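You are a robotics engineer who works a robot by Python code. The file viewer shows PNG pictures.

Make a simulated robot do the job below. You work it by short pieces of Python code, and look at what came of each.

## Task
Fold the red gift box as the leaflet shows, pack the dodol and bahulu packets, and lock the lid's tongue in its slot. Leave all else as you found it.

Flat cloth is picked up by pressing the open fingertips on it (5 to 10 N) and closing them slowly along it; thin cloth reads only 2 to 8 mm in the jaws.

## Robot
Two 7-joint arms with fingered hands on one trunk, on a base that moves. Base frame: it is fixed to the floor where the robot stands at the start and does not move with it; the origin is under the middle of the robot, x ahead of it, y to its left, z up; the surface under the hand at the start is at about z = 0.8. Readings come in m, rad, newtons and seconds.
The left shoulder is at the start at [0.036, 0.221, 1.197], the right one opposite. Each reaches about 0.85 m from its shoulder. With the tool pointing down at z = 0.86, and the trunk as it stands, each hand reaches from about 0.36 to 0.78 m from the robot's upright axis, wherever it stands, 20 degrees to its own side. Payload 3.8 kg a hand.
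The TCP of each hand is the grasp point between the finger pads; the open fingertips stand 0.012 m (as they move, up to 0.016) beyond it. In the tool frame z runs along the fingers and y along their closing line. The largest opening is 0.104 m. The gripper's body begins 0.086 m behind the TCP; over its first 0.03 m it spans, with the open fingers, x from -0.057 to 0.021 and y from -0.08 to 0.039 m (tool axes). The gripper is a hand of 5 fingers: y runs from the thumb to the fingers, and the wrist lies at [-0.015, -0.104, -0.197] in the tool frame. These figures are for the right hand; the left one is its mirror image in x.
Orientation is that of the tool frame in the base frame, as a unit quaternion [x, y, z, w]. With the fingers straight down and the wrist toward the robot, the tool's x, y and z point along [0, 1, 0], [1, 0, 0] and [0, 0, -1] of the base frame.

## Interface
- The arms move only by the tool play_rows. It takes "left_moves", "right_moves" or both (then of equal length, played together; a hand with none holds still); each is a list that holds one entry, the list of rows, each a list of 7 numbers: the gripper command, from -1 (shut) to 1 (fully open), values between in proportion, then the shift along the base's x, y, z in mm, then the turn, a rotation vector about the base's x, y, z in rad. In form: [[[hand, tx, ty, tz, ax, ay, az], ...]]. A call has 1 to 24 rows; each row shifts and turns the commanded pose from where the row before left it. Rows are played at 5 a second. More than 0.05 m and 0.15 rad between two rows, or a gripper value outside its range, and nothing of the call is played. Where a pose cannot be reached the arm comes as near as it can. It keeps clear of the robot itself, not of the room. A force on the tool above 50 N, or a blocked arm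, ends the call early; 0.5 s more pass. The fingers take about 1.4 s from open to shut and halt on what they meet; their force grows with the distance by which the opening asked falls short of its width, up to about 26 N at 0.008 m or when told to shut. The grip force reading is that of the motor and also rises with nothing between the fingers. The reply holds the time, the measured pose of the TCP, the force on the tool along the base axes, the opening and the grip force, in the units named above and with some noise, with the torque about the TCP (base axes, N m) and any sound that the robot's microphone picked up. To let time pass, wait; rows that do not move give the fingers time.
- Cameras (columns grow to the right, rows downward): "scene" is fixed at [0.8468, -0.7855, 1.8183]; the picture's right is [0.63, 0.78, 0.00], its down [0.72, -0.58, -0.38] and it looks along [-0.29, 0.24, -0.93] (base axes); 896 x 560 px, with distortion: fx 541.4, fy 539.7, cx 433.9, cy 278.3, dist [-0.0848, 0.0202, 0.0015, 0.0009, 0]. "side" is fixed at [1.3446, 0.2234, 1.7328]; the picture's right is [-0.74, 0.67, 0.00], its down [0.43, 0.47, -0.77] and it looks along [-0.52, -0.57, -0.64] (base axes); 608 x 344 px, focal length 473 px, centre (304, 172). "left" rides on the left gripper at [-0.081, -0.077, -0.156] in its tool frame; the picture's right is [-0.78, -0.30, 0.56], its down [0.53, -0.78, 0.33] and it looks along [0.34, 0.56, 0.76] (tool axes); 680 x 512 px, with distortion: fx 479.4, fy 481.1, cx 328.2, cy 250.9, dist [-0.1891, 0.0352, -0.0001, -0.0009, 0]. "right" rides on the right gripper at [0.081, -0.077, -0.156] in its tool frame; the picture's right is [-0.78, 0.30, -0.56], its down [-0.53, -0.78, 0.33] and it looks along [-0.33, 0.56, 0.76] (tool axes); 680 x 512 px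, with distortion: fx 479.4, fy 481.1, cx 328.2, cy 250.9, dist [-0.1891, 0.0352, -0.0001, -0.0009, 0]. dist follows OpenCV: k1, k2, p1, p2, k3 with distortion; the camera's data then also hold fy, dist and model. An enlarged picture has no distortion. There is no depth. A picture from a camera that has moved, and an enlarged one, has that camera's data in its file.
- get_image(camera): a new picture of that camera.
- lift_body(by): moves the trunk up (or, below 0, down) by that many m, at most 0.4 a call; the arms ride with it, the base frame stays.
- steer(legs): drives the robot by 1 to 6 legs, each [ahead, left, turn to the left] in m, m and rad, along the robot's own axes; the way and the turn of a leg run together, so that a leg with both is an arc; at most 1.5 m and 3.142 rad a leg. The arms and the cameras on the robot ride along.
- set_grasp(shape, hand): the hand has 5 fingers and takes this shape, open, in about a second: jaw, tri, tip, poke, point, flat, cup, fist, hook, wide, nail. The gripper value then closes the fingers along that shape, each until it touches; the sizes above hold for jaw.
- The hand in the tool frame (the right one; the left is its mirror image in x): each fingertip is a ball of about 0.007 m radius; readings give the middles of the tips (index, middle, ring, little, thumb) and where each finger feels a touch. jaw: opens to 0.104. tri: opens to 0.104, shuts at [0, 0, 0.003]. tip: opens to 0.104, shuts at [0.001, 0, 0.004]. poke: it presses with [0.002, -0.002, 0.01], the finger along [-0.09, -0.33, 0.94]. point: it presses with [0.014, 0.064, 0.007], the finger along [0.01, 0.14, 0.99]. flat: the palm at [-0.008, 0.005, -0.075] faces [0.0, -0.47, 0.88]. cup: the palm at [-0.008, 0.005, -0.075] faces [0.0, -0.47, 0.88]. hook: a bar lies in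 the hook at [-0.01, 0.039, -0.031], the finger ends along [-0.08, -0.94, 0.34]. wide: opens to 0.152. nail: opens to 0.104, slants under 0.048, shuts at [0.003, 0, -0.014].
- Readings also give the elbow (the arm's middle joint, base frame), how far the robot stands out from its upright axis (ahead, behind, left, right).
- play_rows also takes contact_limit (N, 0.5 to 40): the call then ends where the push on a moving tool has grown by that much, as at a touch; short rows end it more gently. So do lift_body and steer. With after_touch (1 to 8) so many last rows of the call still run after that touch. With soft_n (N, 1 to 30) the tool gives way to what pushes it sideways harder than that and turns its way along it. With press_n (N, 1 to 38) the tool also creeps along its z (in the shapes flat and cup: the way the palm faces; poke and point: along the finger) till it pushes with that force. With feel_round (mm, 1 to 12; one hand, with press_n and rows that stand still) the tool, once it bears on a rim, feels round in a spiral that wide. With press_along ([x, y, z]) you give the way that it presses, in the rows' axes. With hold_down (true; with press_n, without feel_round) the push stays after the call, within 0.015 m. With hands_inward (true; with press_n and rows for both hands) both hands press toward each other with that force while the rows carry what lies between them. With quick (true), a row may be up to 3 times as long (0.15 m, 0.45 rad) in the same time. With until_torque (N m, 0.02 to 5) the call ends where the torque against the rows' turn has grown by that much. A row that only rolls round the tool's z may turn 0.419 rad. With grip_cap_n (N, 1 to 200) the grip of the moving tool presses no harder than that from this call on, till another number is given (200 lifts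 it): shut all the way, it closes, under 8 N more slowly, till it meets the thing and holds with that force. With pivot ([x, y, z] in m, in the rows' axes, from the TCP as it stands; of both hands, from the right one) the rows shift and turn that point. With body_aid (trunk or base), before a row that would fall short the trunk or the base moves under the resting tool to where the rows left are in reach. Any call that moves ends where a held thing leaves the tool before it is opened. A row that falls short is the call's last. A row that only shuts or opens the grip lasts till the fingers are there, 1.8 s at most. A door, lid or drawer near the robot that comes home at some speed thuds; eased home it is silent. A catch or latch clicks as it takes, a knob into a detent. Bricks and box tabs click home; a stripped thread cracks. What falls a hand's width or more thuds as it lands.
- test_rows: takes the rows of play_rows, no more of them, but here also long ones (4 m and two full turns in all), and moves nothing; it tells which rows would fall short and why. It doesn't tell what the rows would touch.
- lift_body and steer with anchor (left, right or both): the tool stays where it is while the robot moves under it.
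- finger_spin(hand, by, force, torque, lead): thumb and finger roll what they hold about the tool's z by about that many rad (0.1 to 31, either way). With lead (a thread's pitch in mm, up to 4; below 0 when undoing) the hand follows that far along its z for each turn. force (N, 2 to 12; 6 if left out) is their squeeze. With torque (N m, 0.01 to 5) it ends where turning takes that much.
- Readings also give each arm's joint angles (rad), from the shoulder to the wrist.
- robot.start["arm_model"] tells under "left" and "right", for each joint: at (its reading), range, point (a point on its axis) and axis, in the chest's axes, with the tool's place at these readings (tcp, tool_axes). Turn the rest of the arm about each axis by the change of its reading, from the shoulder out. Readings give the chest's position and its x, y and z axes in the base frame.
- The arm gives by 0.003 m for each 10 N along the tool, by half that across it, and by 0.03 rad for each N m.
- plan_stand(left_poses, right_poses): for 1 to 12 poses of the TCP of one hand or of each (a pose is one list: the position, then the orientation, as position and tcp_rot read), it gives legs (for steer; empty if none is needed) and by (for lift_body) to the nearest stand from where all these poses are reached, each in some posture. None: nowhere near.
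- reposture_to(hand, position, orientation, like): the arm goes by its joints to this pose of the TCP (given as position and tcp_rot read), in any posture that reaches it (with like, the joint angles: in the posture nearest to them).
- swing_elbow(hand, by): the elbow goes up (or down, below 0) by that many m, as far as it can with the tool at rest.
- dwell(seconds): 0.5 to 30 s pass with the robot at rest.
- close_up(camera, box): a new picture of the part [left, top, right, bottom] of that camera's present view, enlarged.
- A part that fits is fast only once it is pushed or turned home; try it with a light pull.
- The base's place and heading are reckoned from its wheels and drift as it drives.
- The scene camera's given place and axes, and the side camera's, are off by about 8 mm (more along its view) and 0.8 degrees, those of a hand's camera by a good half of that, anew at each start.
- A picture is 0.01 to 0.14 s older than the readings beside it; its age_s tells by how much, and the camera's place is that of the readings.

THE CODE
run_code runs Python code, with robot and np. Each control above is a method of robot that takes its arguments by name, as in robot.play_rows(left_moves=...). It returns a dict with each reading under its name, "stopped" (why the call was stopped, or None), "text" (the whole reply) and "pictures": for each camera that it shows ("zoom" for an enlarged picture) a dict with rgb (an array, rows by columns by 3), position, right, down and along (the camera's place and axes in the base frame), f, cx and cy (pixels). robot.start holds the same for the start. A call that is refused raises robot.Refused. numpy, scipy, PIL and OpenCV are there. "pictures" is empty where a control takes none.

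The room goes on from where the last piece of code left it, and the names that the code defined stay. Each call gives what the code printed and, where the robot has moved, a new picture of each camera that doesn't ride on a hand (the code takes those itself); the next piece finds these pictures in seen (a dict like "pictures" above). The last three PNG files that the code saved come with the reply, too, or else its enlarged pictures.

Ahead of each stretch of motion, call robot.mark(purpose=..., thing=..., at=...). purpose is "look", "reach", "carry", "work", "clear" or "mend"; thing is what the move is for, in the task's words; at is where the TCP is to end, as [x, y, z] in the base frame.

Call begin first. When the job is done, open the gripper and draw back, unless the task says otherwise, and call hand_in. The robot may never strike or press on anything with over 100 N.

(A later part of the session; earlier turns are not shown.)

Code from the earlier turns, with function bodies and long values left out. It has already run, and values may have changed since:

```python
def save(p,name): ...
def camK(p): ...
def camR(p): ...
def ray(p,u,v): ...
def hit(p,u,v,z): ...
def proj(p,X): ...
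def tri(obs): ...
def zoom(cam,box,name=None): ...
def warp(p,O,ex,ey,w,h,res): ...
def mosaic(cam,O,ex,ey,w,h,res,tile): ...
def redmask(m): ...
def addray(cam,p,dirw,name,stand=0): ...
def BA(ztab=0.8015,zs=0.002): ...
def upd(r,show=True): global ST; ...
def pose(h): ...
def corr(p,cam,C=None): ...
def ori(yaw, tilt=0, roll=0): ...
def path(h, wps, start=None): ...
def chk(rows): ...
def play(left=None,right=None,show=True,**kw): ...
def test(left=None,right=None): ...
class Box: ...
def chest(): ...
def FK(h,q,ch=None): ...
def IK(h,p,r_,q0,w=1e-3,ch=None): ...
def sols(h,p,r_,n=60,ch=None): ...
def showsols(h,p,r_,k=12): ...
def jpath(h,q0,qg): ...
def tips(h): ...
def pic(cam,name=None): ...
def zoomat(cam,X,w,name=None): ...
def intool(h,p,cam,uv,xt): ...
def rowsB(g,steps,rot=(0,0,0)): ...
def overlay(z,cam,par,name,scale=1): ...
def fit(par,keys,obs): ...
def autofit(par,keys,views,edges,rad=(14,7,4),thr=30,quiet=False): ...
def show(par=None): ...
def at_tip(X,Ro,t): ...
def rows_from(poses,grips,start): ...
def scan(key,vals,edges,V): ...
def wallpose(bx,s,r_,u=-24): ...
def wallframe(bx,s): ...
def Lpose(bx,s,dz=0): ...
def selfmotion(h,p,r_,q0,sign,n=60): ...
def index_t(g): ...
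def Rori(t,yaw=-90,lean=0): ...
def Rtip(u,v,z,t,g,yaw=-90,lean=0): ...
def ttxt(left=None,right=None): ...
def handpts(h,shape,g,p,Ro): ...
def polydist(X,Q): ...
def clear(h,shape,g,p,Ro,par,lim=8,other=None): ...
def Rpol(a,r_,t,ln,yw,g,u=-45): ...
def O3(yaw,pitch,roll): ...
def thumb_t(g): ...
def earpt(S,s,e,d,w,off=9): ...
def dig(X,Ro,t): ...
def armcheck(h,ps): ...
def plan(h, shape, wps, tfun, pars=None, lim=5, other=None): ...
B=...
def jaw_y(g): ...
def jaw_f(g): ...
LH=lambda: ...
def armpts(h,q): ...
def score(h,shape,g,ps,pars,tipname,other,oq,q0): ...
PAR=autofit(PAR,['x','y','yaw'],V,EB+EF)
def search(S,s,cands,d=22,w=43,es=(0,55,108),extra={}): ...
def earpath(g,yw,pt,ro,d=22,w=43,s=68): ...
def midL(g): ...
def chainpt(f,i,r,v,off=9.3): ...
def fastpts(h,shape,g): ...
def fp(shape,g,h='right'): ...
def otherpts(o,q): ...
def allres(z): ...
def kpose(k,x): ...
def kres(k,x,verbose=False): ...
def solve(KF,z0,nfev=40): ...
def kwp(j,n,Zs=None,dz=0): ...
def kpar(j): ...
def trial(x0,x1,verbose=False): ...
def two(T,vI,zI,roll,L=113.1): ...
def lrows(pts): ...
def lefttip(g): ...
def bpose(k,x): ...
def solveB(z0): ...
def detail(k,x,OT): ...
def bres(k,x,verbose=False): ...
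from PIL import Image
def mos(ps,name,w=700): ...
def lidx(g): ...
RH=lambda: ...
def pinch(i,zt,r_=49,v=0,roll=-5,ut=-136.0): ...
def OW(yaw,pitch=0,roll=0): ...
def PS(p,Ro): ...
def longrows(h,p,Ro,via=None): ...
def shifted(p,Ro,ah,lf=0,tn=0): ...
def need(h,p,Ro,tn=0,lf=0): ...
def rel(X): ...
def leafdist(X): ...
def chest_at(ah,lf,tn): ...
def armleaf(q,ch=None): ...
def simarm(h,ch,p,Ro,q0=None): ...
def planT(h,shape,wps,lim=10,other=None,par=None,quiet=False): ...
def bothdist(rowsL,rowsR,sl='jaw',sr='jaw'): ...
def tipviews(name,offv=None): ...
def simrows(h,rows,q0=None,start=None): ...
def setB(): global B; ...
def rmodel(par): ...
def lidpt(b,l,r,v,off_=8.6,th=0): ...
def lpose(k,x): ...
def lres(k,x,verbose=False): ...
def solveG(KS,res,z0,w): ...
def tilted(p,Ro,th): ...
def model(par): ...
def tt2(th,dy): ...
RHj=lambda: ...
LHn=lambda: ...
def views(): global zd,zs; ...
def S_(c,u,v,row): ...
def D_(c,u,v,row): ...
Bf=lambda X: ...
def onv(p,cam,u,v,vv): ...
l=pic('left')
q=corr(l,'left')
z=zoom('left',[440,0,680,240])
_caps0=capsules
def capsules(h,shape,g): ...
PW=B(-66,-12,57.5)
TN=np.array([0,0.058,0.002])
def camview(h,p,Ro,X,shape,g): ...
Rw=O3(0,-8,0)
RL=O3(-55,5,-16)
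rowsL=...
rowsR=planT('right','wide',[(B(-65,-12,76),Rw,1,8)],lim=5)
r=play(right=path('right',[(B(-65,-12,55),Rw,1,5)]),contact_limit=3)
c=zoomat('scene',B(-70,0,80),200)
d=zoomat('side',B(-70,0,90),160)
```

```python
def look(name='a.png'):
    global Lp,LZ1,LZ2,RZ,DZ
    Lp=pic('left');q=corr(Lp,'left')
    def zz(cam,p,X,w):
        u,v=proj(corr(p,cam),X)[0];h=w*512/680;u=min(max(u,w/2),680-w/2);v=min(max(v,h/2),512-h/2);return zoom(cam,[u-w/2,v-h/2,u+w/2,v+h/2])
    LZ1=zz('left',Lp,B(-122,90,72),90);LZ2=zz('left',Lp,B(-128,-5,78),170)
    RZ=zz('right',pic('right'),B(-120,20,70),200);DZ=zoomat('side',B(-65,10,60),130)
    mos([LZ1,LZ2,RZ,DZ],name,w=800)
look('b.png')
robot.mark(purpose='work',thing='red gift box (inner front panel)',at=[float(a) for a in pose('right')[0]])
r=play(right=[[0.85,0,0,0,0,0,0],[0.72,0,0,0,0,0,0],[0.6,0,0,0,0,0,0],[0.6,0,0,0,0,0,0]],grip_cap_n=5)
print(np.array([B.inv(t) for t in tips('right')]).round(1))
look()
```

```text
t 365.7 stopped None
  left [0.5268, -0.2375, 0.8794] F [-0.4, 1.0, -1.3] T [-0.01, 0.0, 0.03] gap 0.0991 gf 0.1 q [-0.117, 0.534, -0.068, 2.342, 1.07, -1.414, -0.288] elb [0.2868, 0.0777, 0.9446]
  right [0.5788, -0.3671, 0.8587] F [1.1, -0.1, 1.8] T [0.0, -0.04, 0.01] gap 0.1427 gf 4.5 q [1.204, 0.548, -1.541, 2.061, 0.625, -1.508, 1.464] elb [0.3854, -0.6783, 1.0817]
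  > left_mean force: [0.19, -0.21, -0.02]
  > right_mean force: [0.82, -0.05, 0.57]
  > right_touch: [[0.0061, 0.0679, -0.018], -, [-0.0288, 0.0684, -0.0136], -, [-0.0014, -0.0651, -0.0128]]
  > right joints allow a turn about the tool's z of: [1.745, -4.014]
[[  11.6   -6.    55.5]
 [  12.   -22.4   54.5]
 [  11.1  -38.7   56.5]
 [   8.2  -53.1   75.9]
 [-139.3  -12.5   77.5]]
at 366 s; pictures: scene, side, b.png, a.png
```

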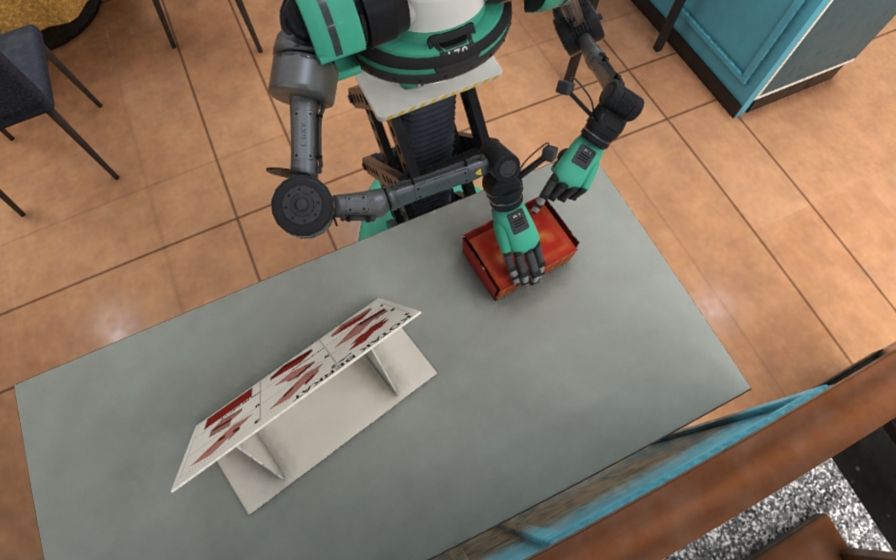

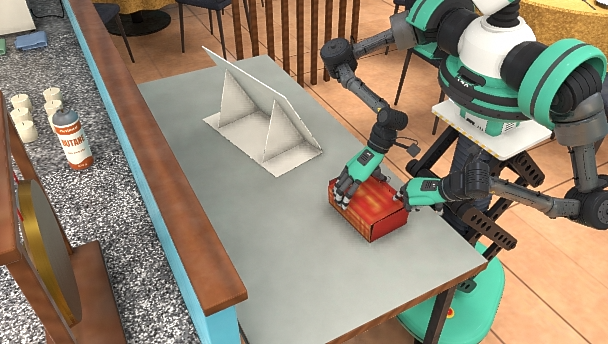

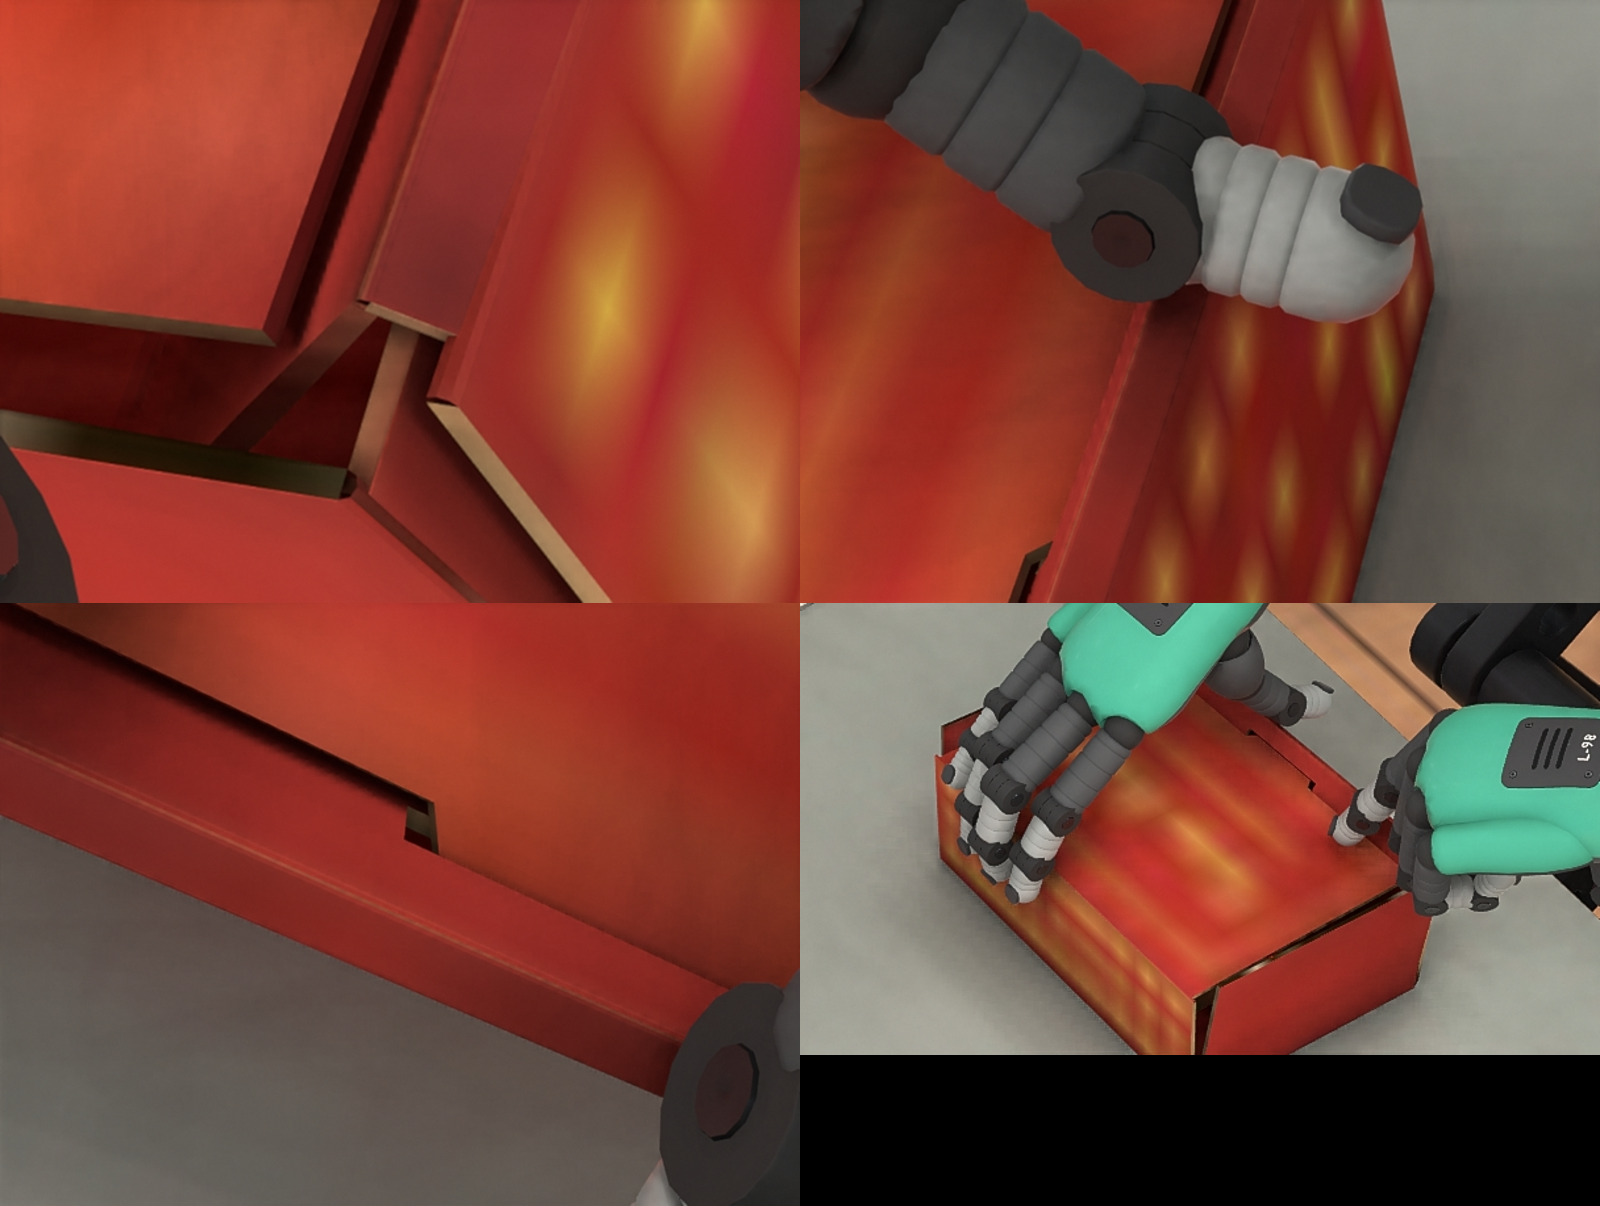

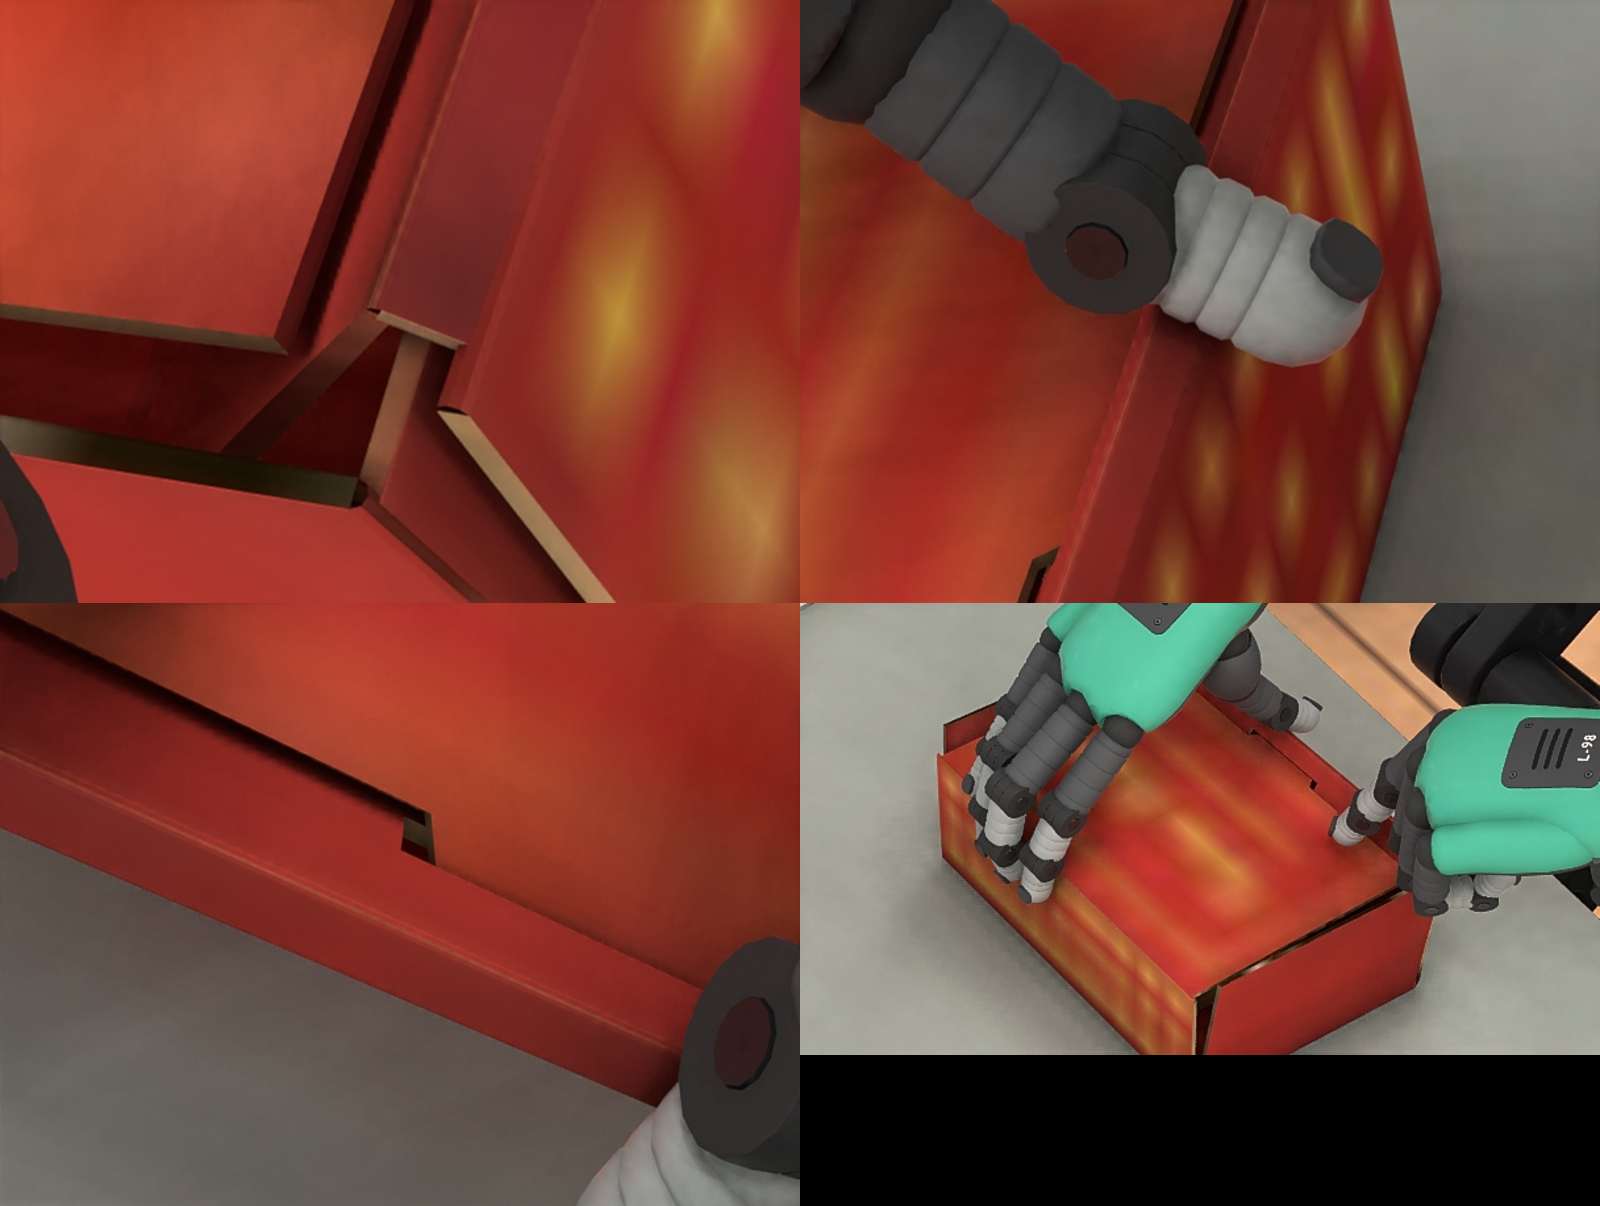

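```python
r=play(right=rowsB(0.55,[(0,0,-1),(0,0,-1),(0,0,0),(0,0,0)]),grip_cap_n=11)
print(np.array([B.inv(t) for t in tips('right')]).round(1))
look()
```

```text
t 367.0 stopped None
  left [0.5267, -0.2374, 0.8794] F [0.1, 0.1, 0.3] T [0.02, -0.01, -0.01] gap 0.0991 gf 0.1 q [-0.117, 0.534, -0.068, 2.342, 1.07, -1.414, -0.288] elb [0.2868, 0.0777, 0.9446]
  right [0.5793, -0.3675, 0.8586] F [2.2, 0.4, 4.3] T [0.0, -0.05, 0.03] gap 0.1361 gf 11.5 q [1.204, 0.55, -1.541, 2.061, 0.621, -1.506, 1.466] elb [0.3854, -0.6783, 1.0817]
  > left_mean force: [0.16, 0.16, -0.22]
  > right_mean force: [1.97, 0.5, 5.07]
  > right_touch: [[0.0068, 0.0675, -0.0175], [-0.0114, 0.0678, -0.0055], [-0.0282, 0.0677, -0.0123], -, [-0.0011, -0.0674, -0.0113]]
  > right joints allow a turn about the tool's z of: [1.745, -4.014]
[[  10.1   -5.2   54.9]
 [   9.1  -22.8   53.1]
 [  10.1  -38.8   56.7]
 [   5.8  -54.7   73.9]
 [-136.4  -12.9   74.2]]
at 367 s; pictures: scene, side, a.png
```

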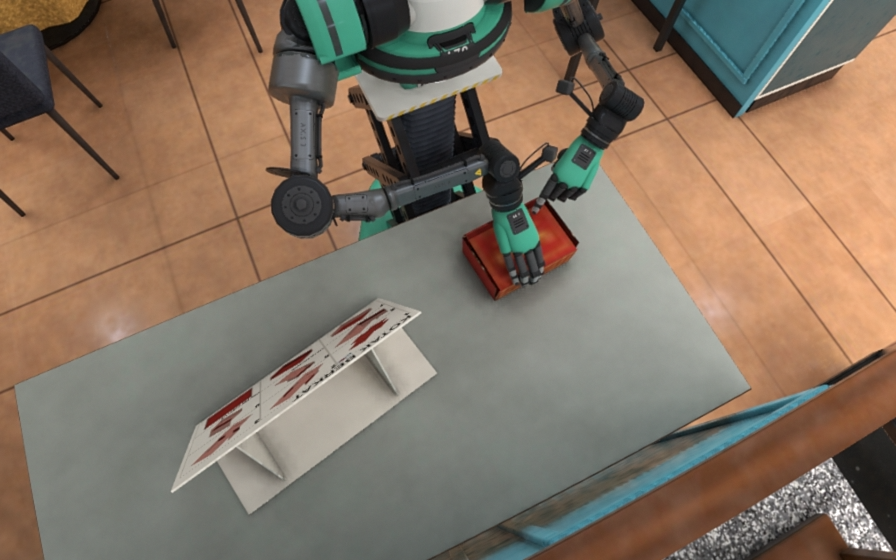

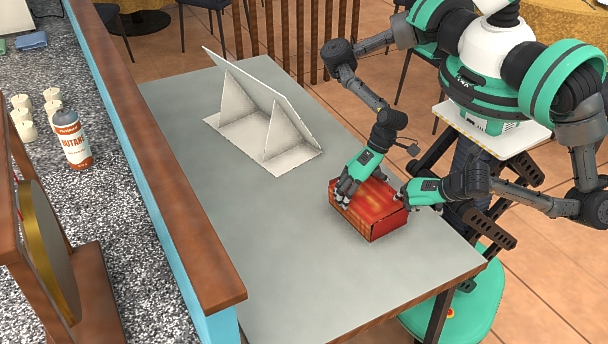

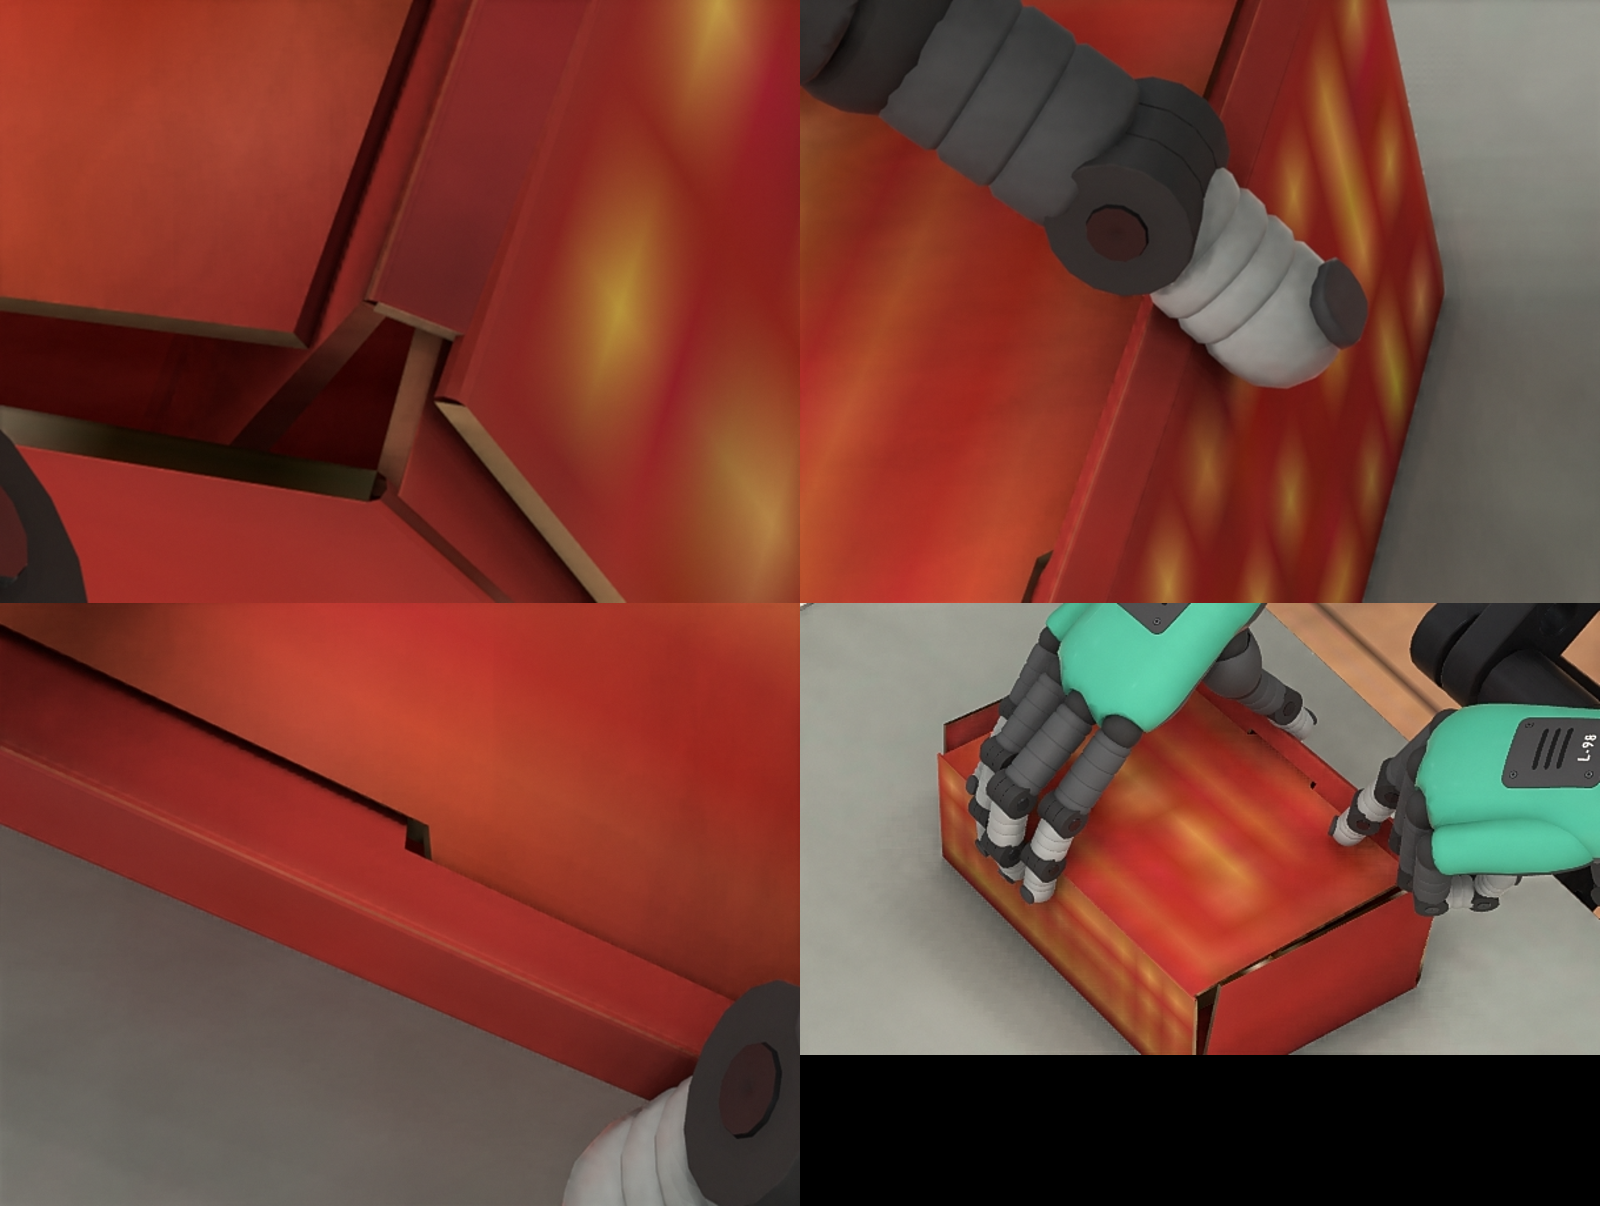

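```python
def ang(p,cam,a,b,vv,sc=0.85):
    A=onv(p,cam,a[0]*sc,a[1]*sc,vv);Bb=onv(p,cam,b[0]*sc,b[1]*sc,vv);return A,Bb,round(float(np.degrees(np.arctan2(Bb[2]-A[2],Bb[0]-A[0]))),1)
print('inner 0N',ang(LZ1,'left',(358,303),(213,443),95),'11N',ang(LZ1,'left',(365,300),(230,445),95))
print('spine 11N',ang(LZ1,'left',(461,336),(378,303),96),'front',ang(LZ1,'left',(467,405),(626,602),99))
r=play(right=rowsB(0.5,[(0,0,0),(0,0,0),(0,0,0),(0,0,0)]),grip_cap_n=18)
print(np.array([B.inv(t) for t in tips('right')]).round(1))
look()
```

```text
inner 0N (array([-125.9,   95. ,   83.5]), array([-107.4,   95. ,   61. ]), -50.6) 11N (array([-126.5,   95. ,   84. ]), array([-108.5,   95. ,   61.1]), -51.8)
spine 11N (array([-131.9,   96. ,   83.9]), array([-128.6,   96. ,   86.3]), 36.0) front (array([-133. ,   99. ,   83.3]), array([-132.3,   99. ,   59.7]), -88.3)
t 368.0 stopped None
  left [0.5266, -0.2374, 0.8794] F [-0.3, 0.7, 0.4] T [0.02, -0.02, 0.01] gap 0.0991 gf 0.2 q [-0.117, 0.534, -0.068, 2.342, 1.07, -1.414, -0.288] elb [0.2868, 0.0777, 0.9446]
  right [0.5792, -0.3673, 0.8579] F [2.1, -0.3, 6.4] T [-0.03, -0.09, 0.02] gap 0.1317 gf 18.3 q [1.204, 0.55, -1.539, 2.063, 0.62, -1.506, 1.466] elb [0.3854, -0.6783, 1.0817]
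  > left_mean force: [-0.11, -0.17, 0.01]
  > right_mean force: [2.68, 0.09, 5.77]
  > right_touch: [[0.0065, 0.0664, -0.016], [-0.0108, 0.0672, -0.0044], [-0.0278, 0.0666, -0.0092], -, [-0.0015, -0.0672, -0.0106]]
  > right joints allow a turn about the tool's z of: [1.745, -4.014]
[[   8.9   -5.    53.2]
 [   7.9  -21.4   50.4]
 [   8.4  -39.2   55.1]
 [   3.1  -54.9   71.6]
 [-135.8  -12.4   71.9]]
at 368 s; pictures: scene, side, a.png
```

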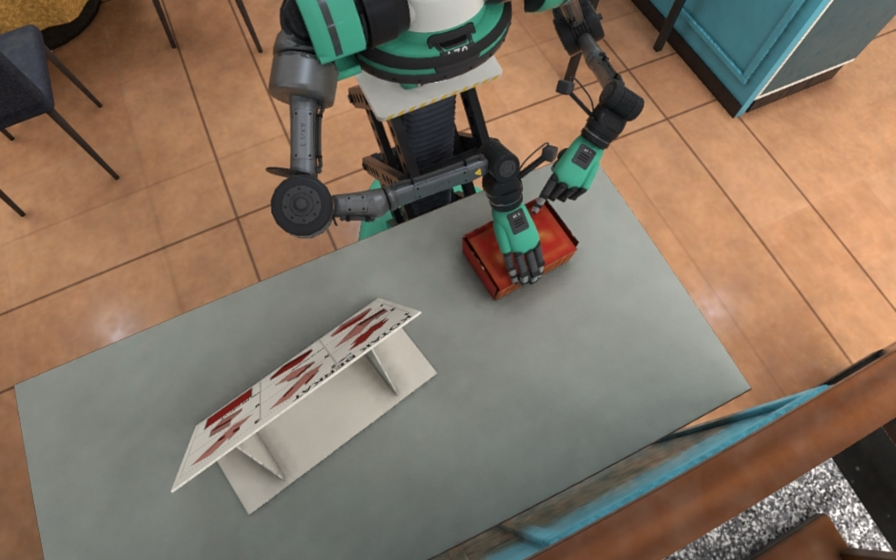

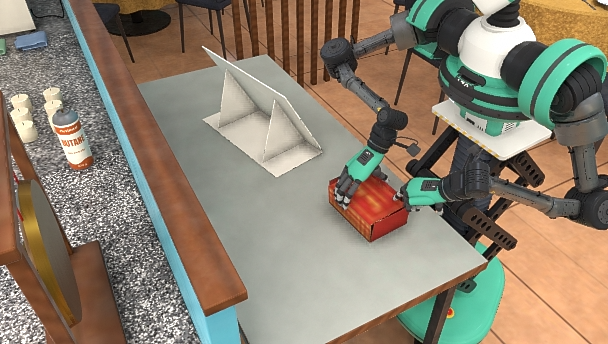

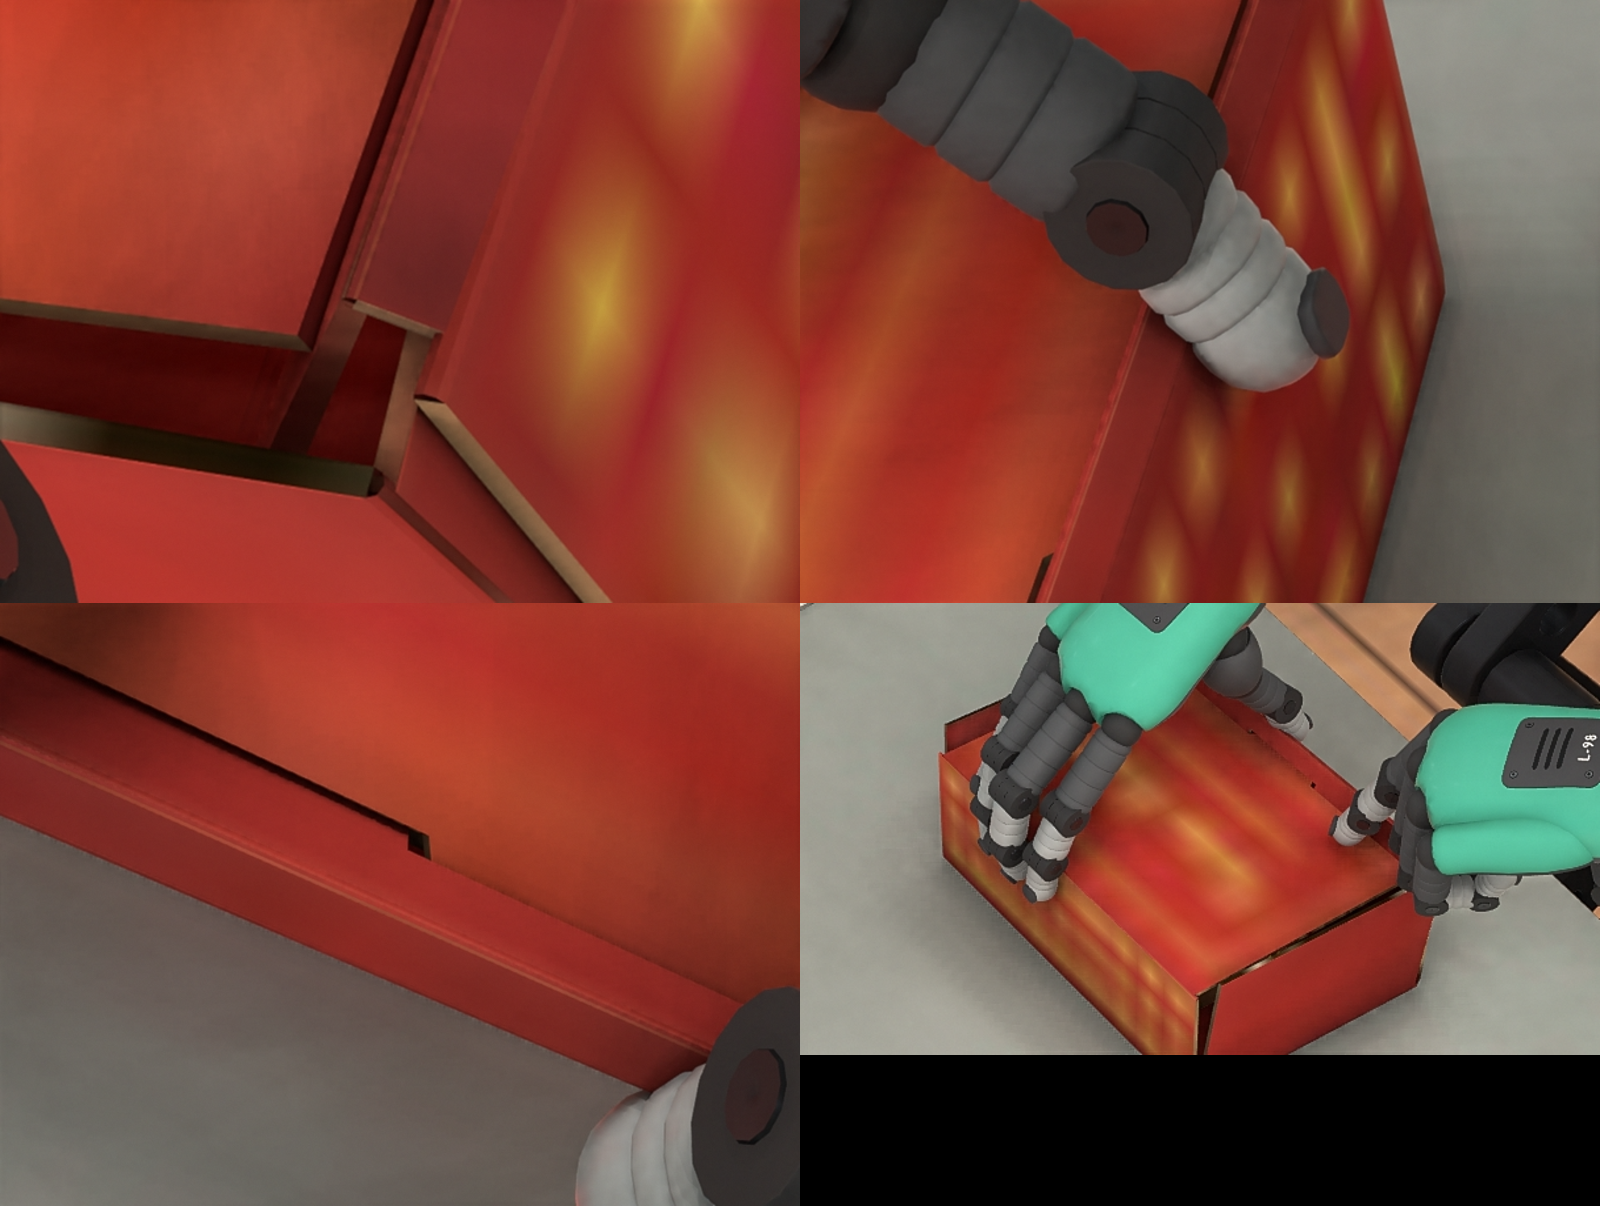

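```python
print('inner',ang(LZ1,'left',(343,300),(270,445),88),'spine',ang(LZ1,'left',(440,334),(356,301),89),'front',ang(LZ1,'left',(443,401),(612,602),92))
def rimzoom(name='a.png',w=60):
    global RZm
    p=pic('left');u,v=proj(corr(p,'left'),B(-123,92,73))[0];h=w*512/680
    RZm=zoom('left',[u-w/2,v-h/2,u+w/2,v+h/2]);im=Image.fromarray(RZm['rgb']);im.resize((1360,int(1360*im.height/im.width)),Image.BICUBIC).save(name)
rimzoom(w=80)
```

```text
inner (array([-115.6,   88. ,   66.4]), array([-100.4,   88. ,   42.8]), -57.2) spine (array([-121.5,   89. ,   66.4]), array([-117.8,   89. ,   69.1]), 36.1) front (array([-122.2,   92. ,   65. ]), array([-121.9,   92. ,   38.3]), -89.4)
at 368 s; pictures: a.png
```

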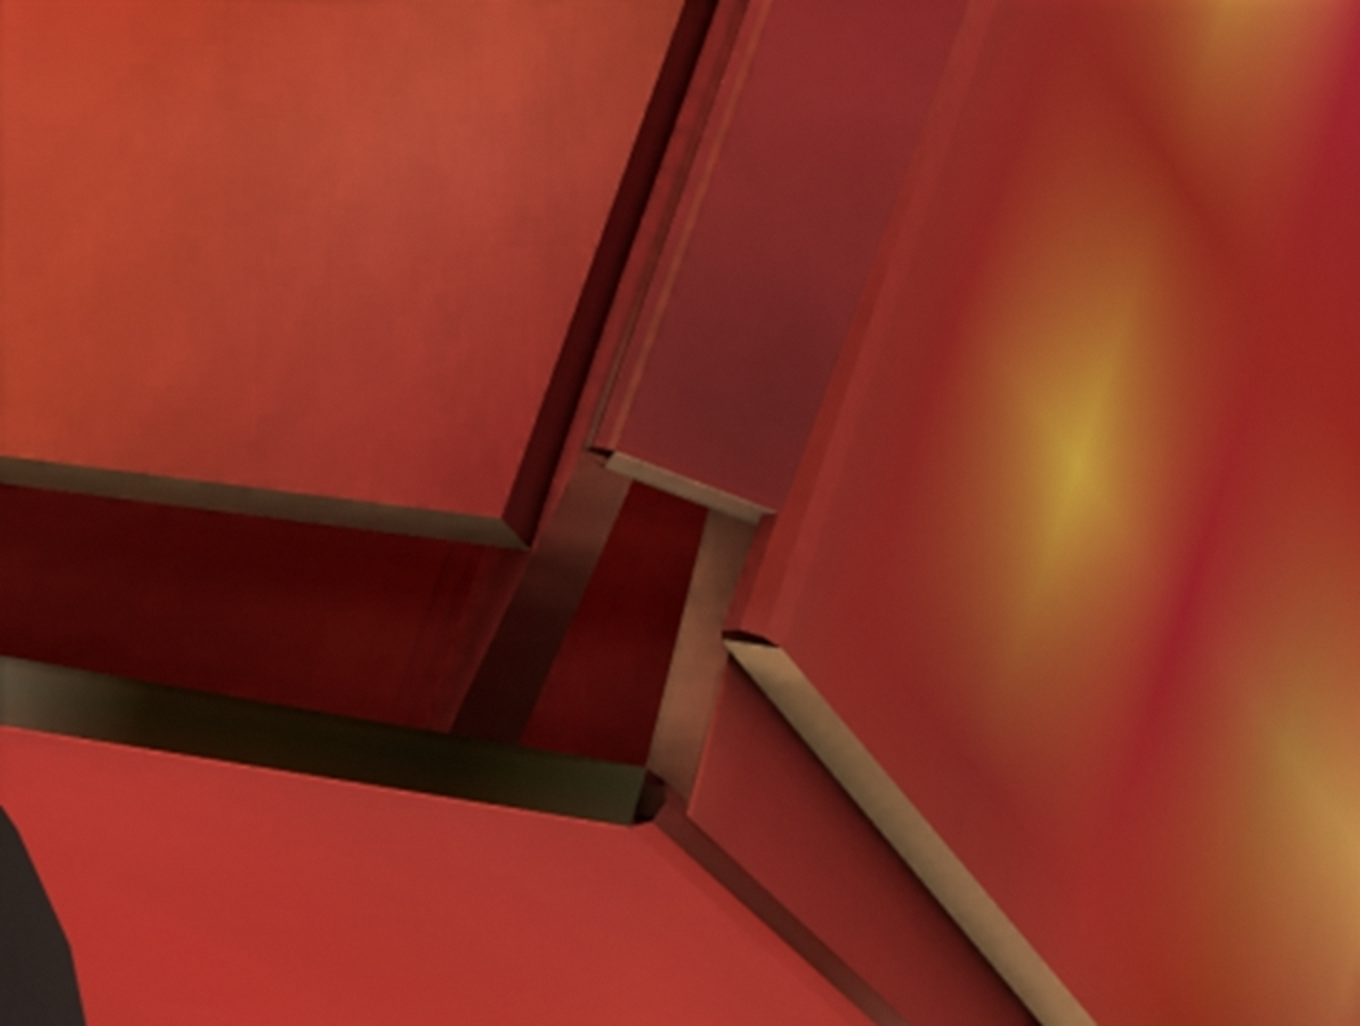

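```python
robot.mark(purpose='work',thing='red gift box (inner front panel)',at=[float(a) for a in pose('left')[0]+[0,0,-0.012]])
r=play(left=rowsB(1,[(-0.5,0,-3),(-0.5,0,-2)]+[(-0.5,0,-1.5)]*7),contact_limit=7)
print(np.array([B.inv(t) for t in tips('right')]).round(1)); print(np.array([B.inv(t) for t in tips('left')]).round(1)[0])
look('b.png'); rimzoom(w=80)
```

```text
t 369.9 stopped stopped in row 7 (left hand): the force on the tool changed by as much as was asked; the commanded pose now lies on the row's line, as far along as the tool got
  left [0.5256, -0.237, 0.873] F [-0.4, 0.1, 3.6] T [-0.18, -0.09, -0.04] gap 0.0938 gf 0.1 q [-0.141, 0.532, -0.068, 2.335, 1.068, -1.388, -0.312] elb [0.2808, 0.0785, 0.9463]
  right [0.5802, -0.367, 0.8601] F [2.9, 0.6, 2.6] T [-0.03, -0.02, 0.04] gap 0.1297 gf 18.1 q [1.204, 0.552, -1.541, 2.068, 0.614, -1.506, 1.466] elb [0.3818, -0.6766, 1.0811]
  > left_touch: [[0.0001, 0.0591, 0.0074], -, -, -, -]
  > right_touch: [[0.0067, 0.0659, -0.0149], [-0.0106, 0.0679, -0.004], [-0.0279, 0.0653, -0.0096], -, [0.0006, -0.0665, -0.0092]]
  > left joints allow a turn about the tool's z of: [3.316, -0.698]
  > stopped in row 7 (left hand): the force on the tool changed by as much as was asked; the commanded pose now lies on the row's line, as far along as the tool got
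[[   9.8   -4.3   55.7]
 [   8.9  -20.7   52.9]
 [   8.6  -37.6   56.6]
 [   4.1  -54.3   74. ]
 [-133.1  -12.2   73.7]]
[-104.6   59.1   74.8]
at 370 s; pictures: scene, side, b.png, a.png
```

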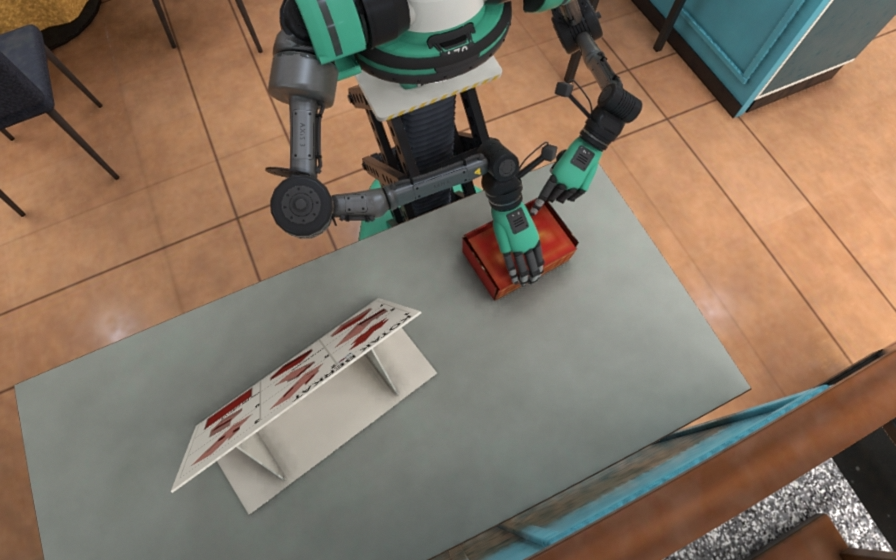

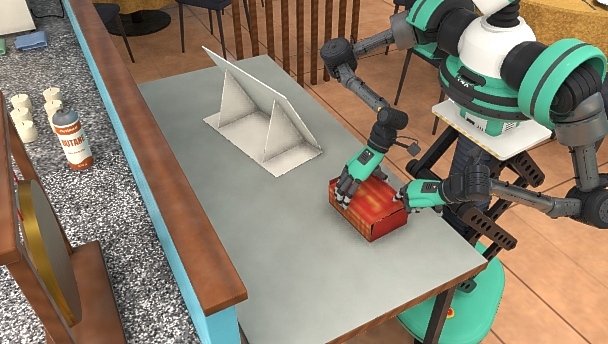

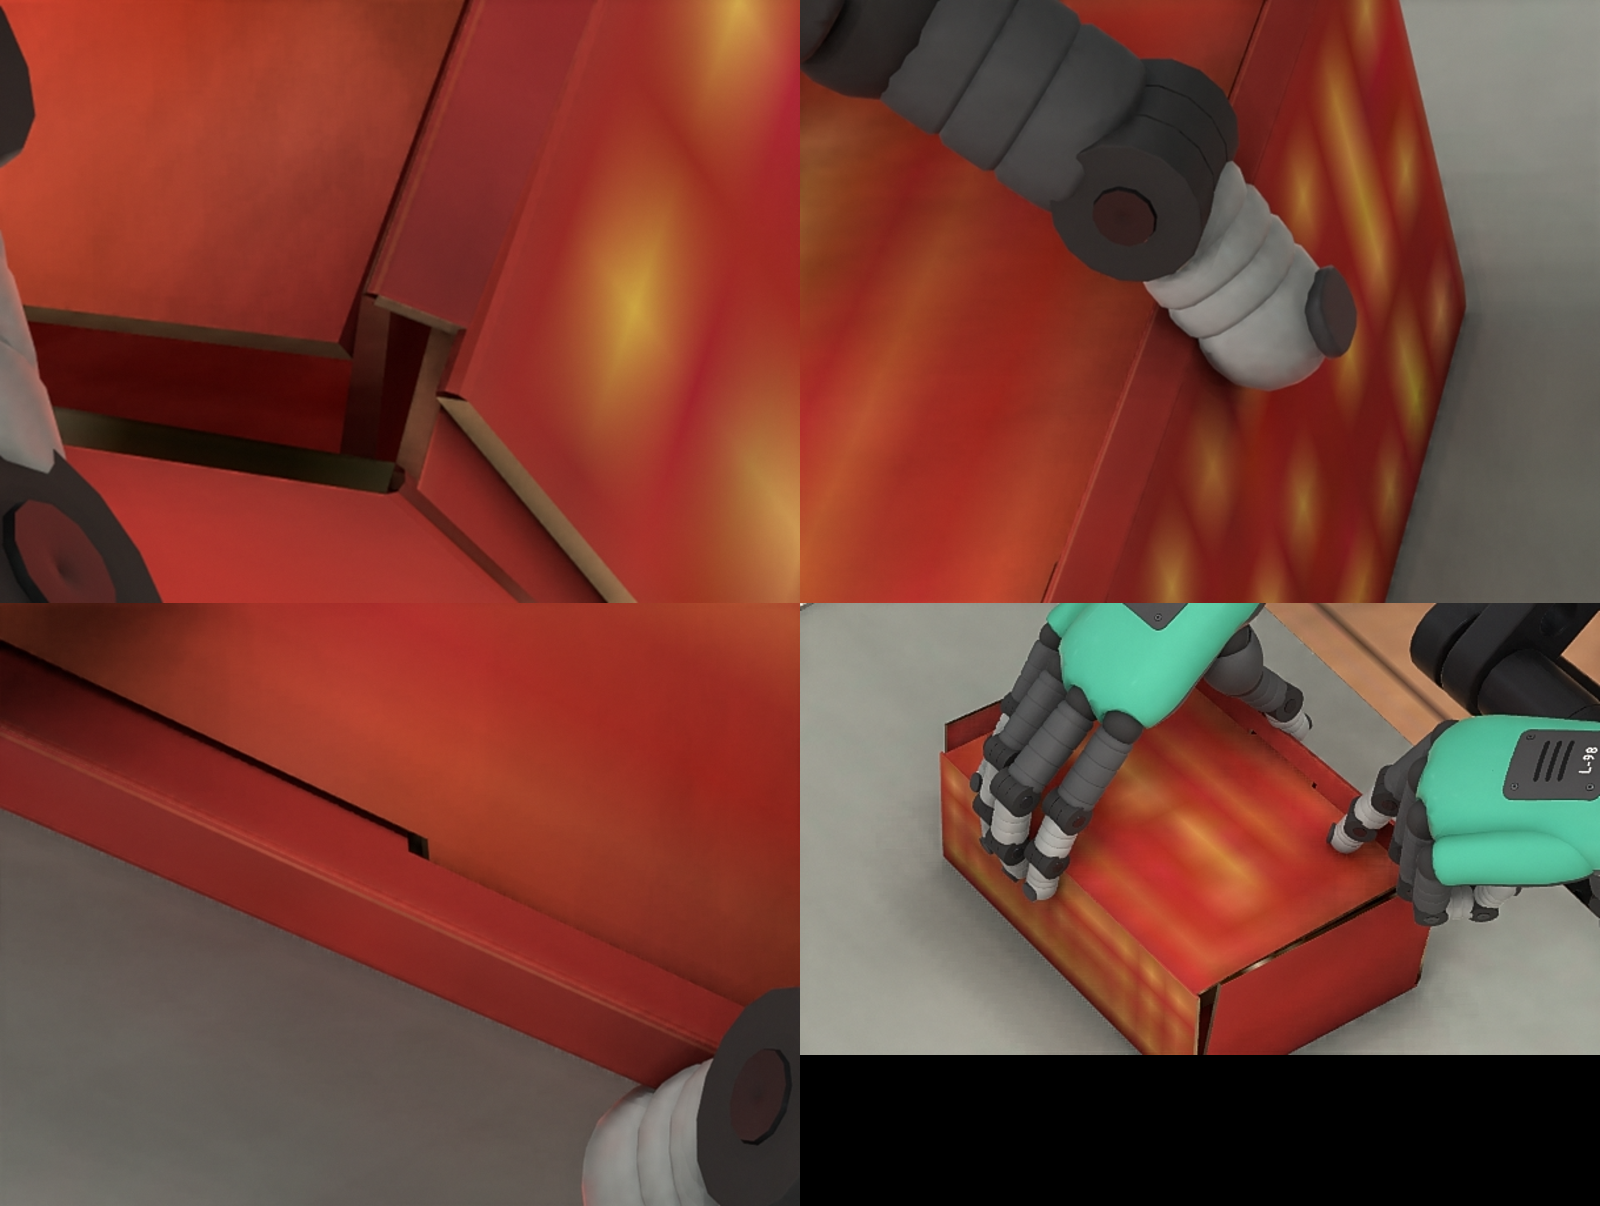

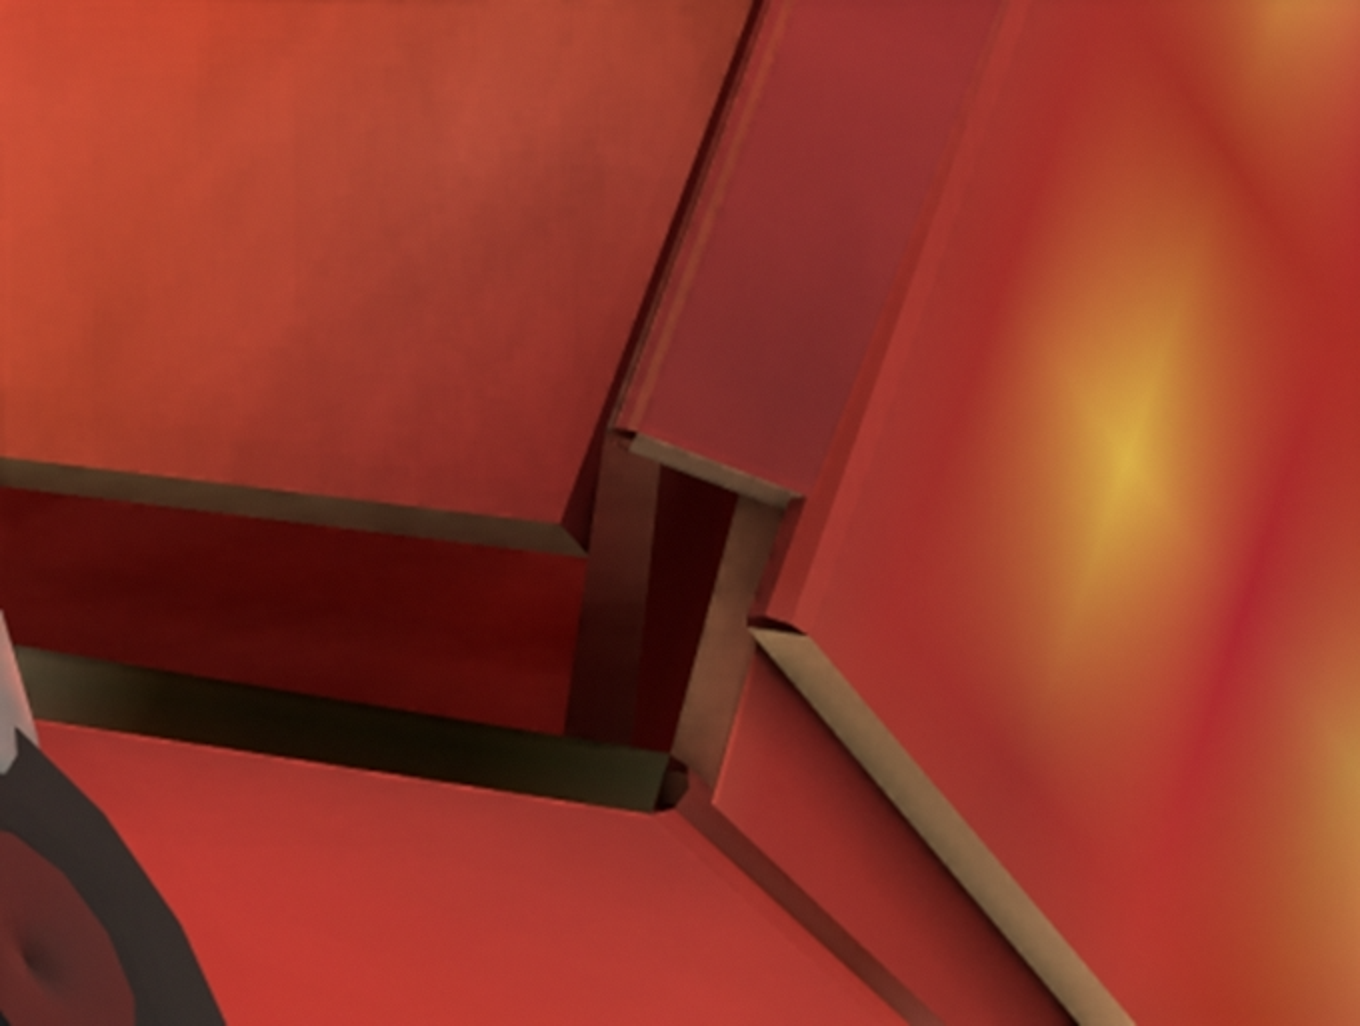

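```python
def rimang(inn,sp,fr):
    print('inner',ang(RZm,'left',*inn,91,0.5),'\nspine',ang(RZm,'left',*sp,93,0.5),'\nfront',ang(RZm,'left',*fr,96,0.5))
rimang(((610,430),(566,732)),((803,497),(636,432)),((806,634),(1137,1025)))
print(ang(RZm,'left',(658,464),(634,742),91,0.5), ang(RZm,'left',(785,507),(628,450),93,0.5))
print('lid edge',ang(RZm,'left',(561,524),(0,458),92,0.5))
```

```text
inner (array([-121.2,   91. ,   75.1]), array([-110. ,   91. ,   53.8]), -62.3) 
spine (array([-128.4,   93. ,   77.4]), array([-124.9,   93. ,   79.9]), 35.5) 
front (array([-129.1,   96. ,   76.2]), array([-128.9,   96. ,   52.6]), -89.5)
(array([-121.8,   91. ,   73.4]), array([-112.3,   91. ,   53.9]), -64.0) (array([-127.6,   93. ,   76.6]), array([-124.1,   93. ,   78.7]), 31.0)
lid edge (array([-118.3,   92. ,   71. ]), array([-100.3,   92. ,   69.7]), -4.1)
at 370 s; pictures: none, as the robot has not moved
```

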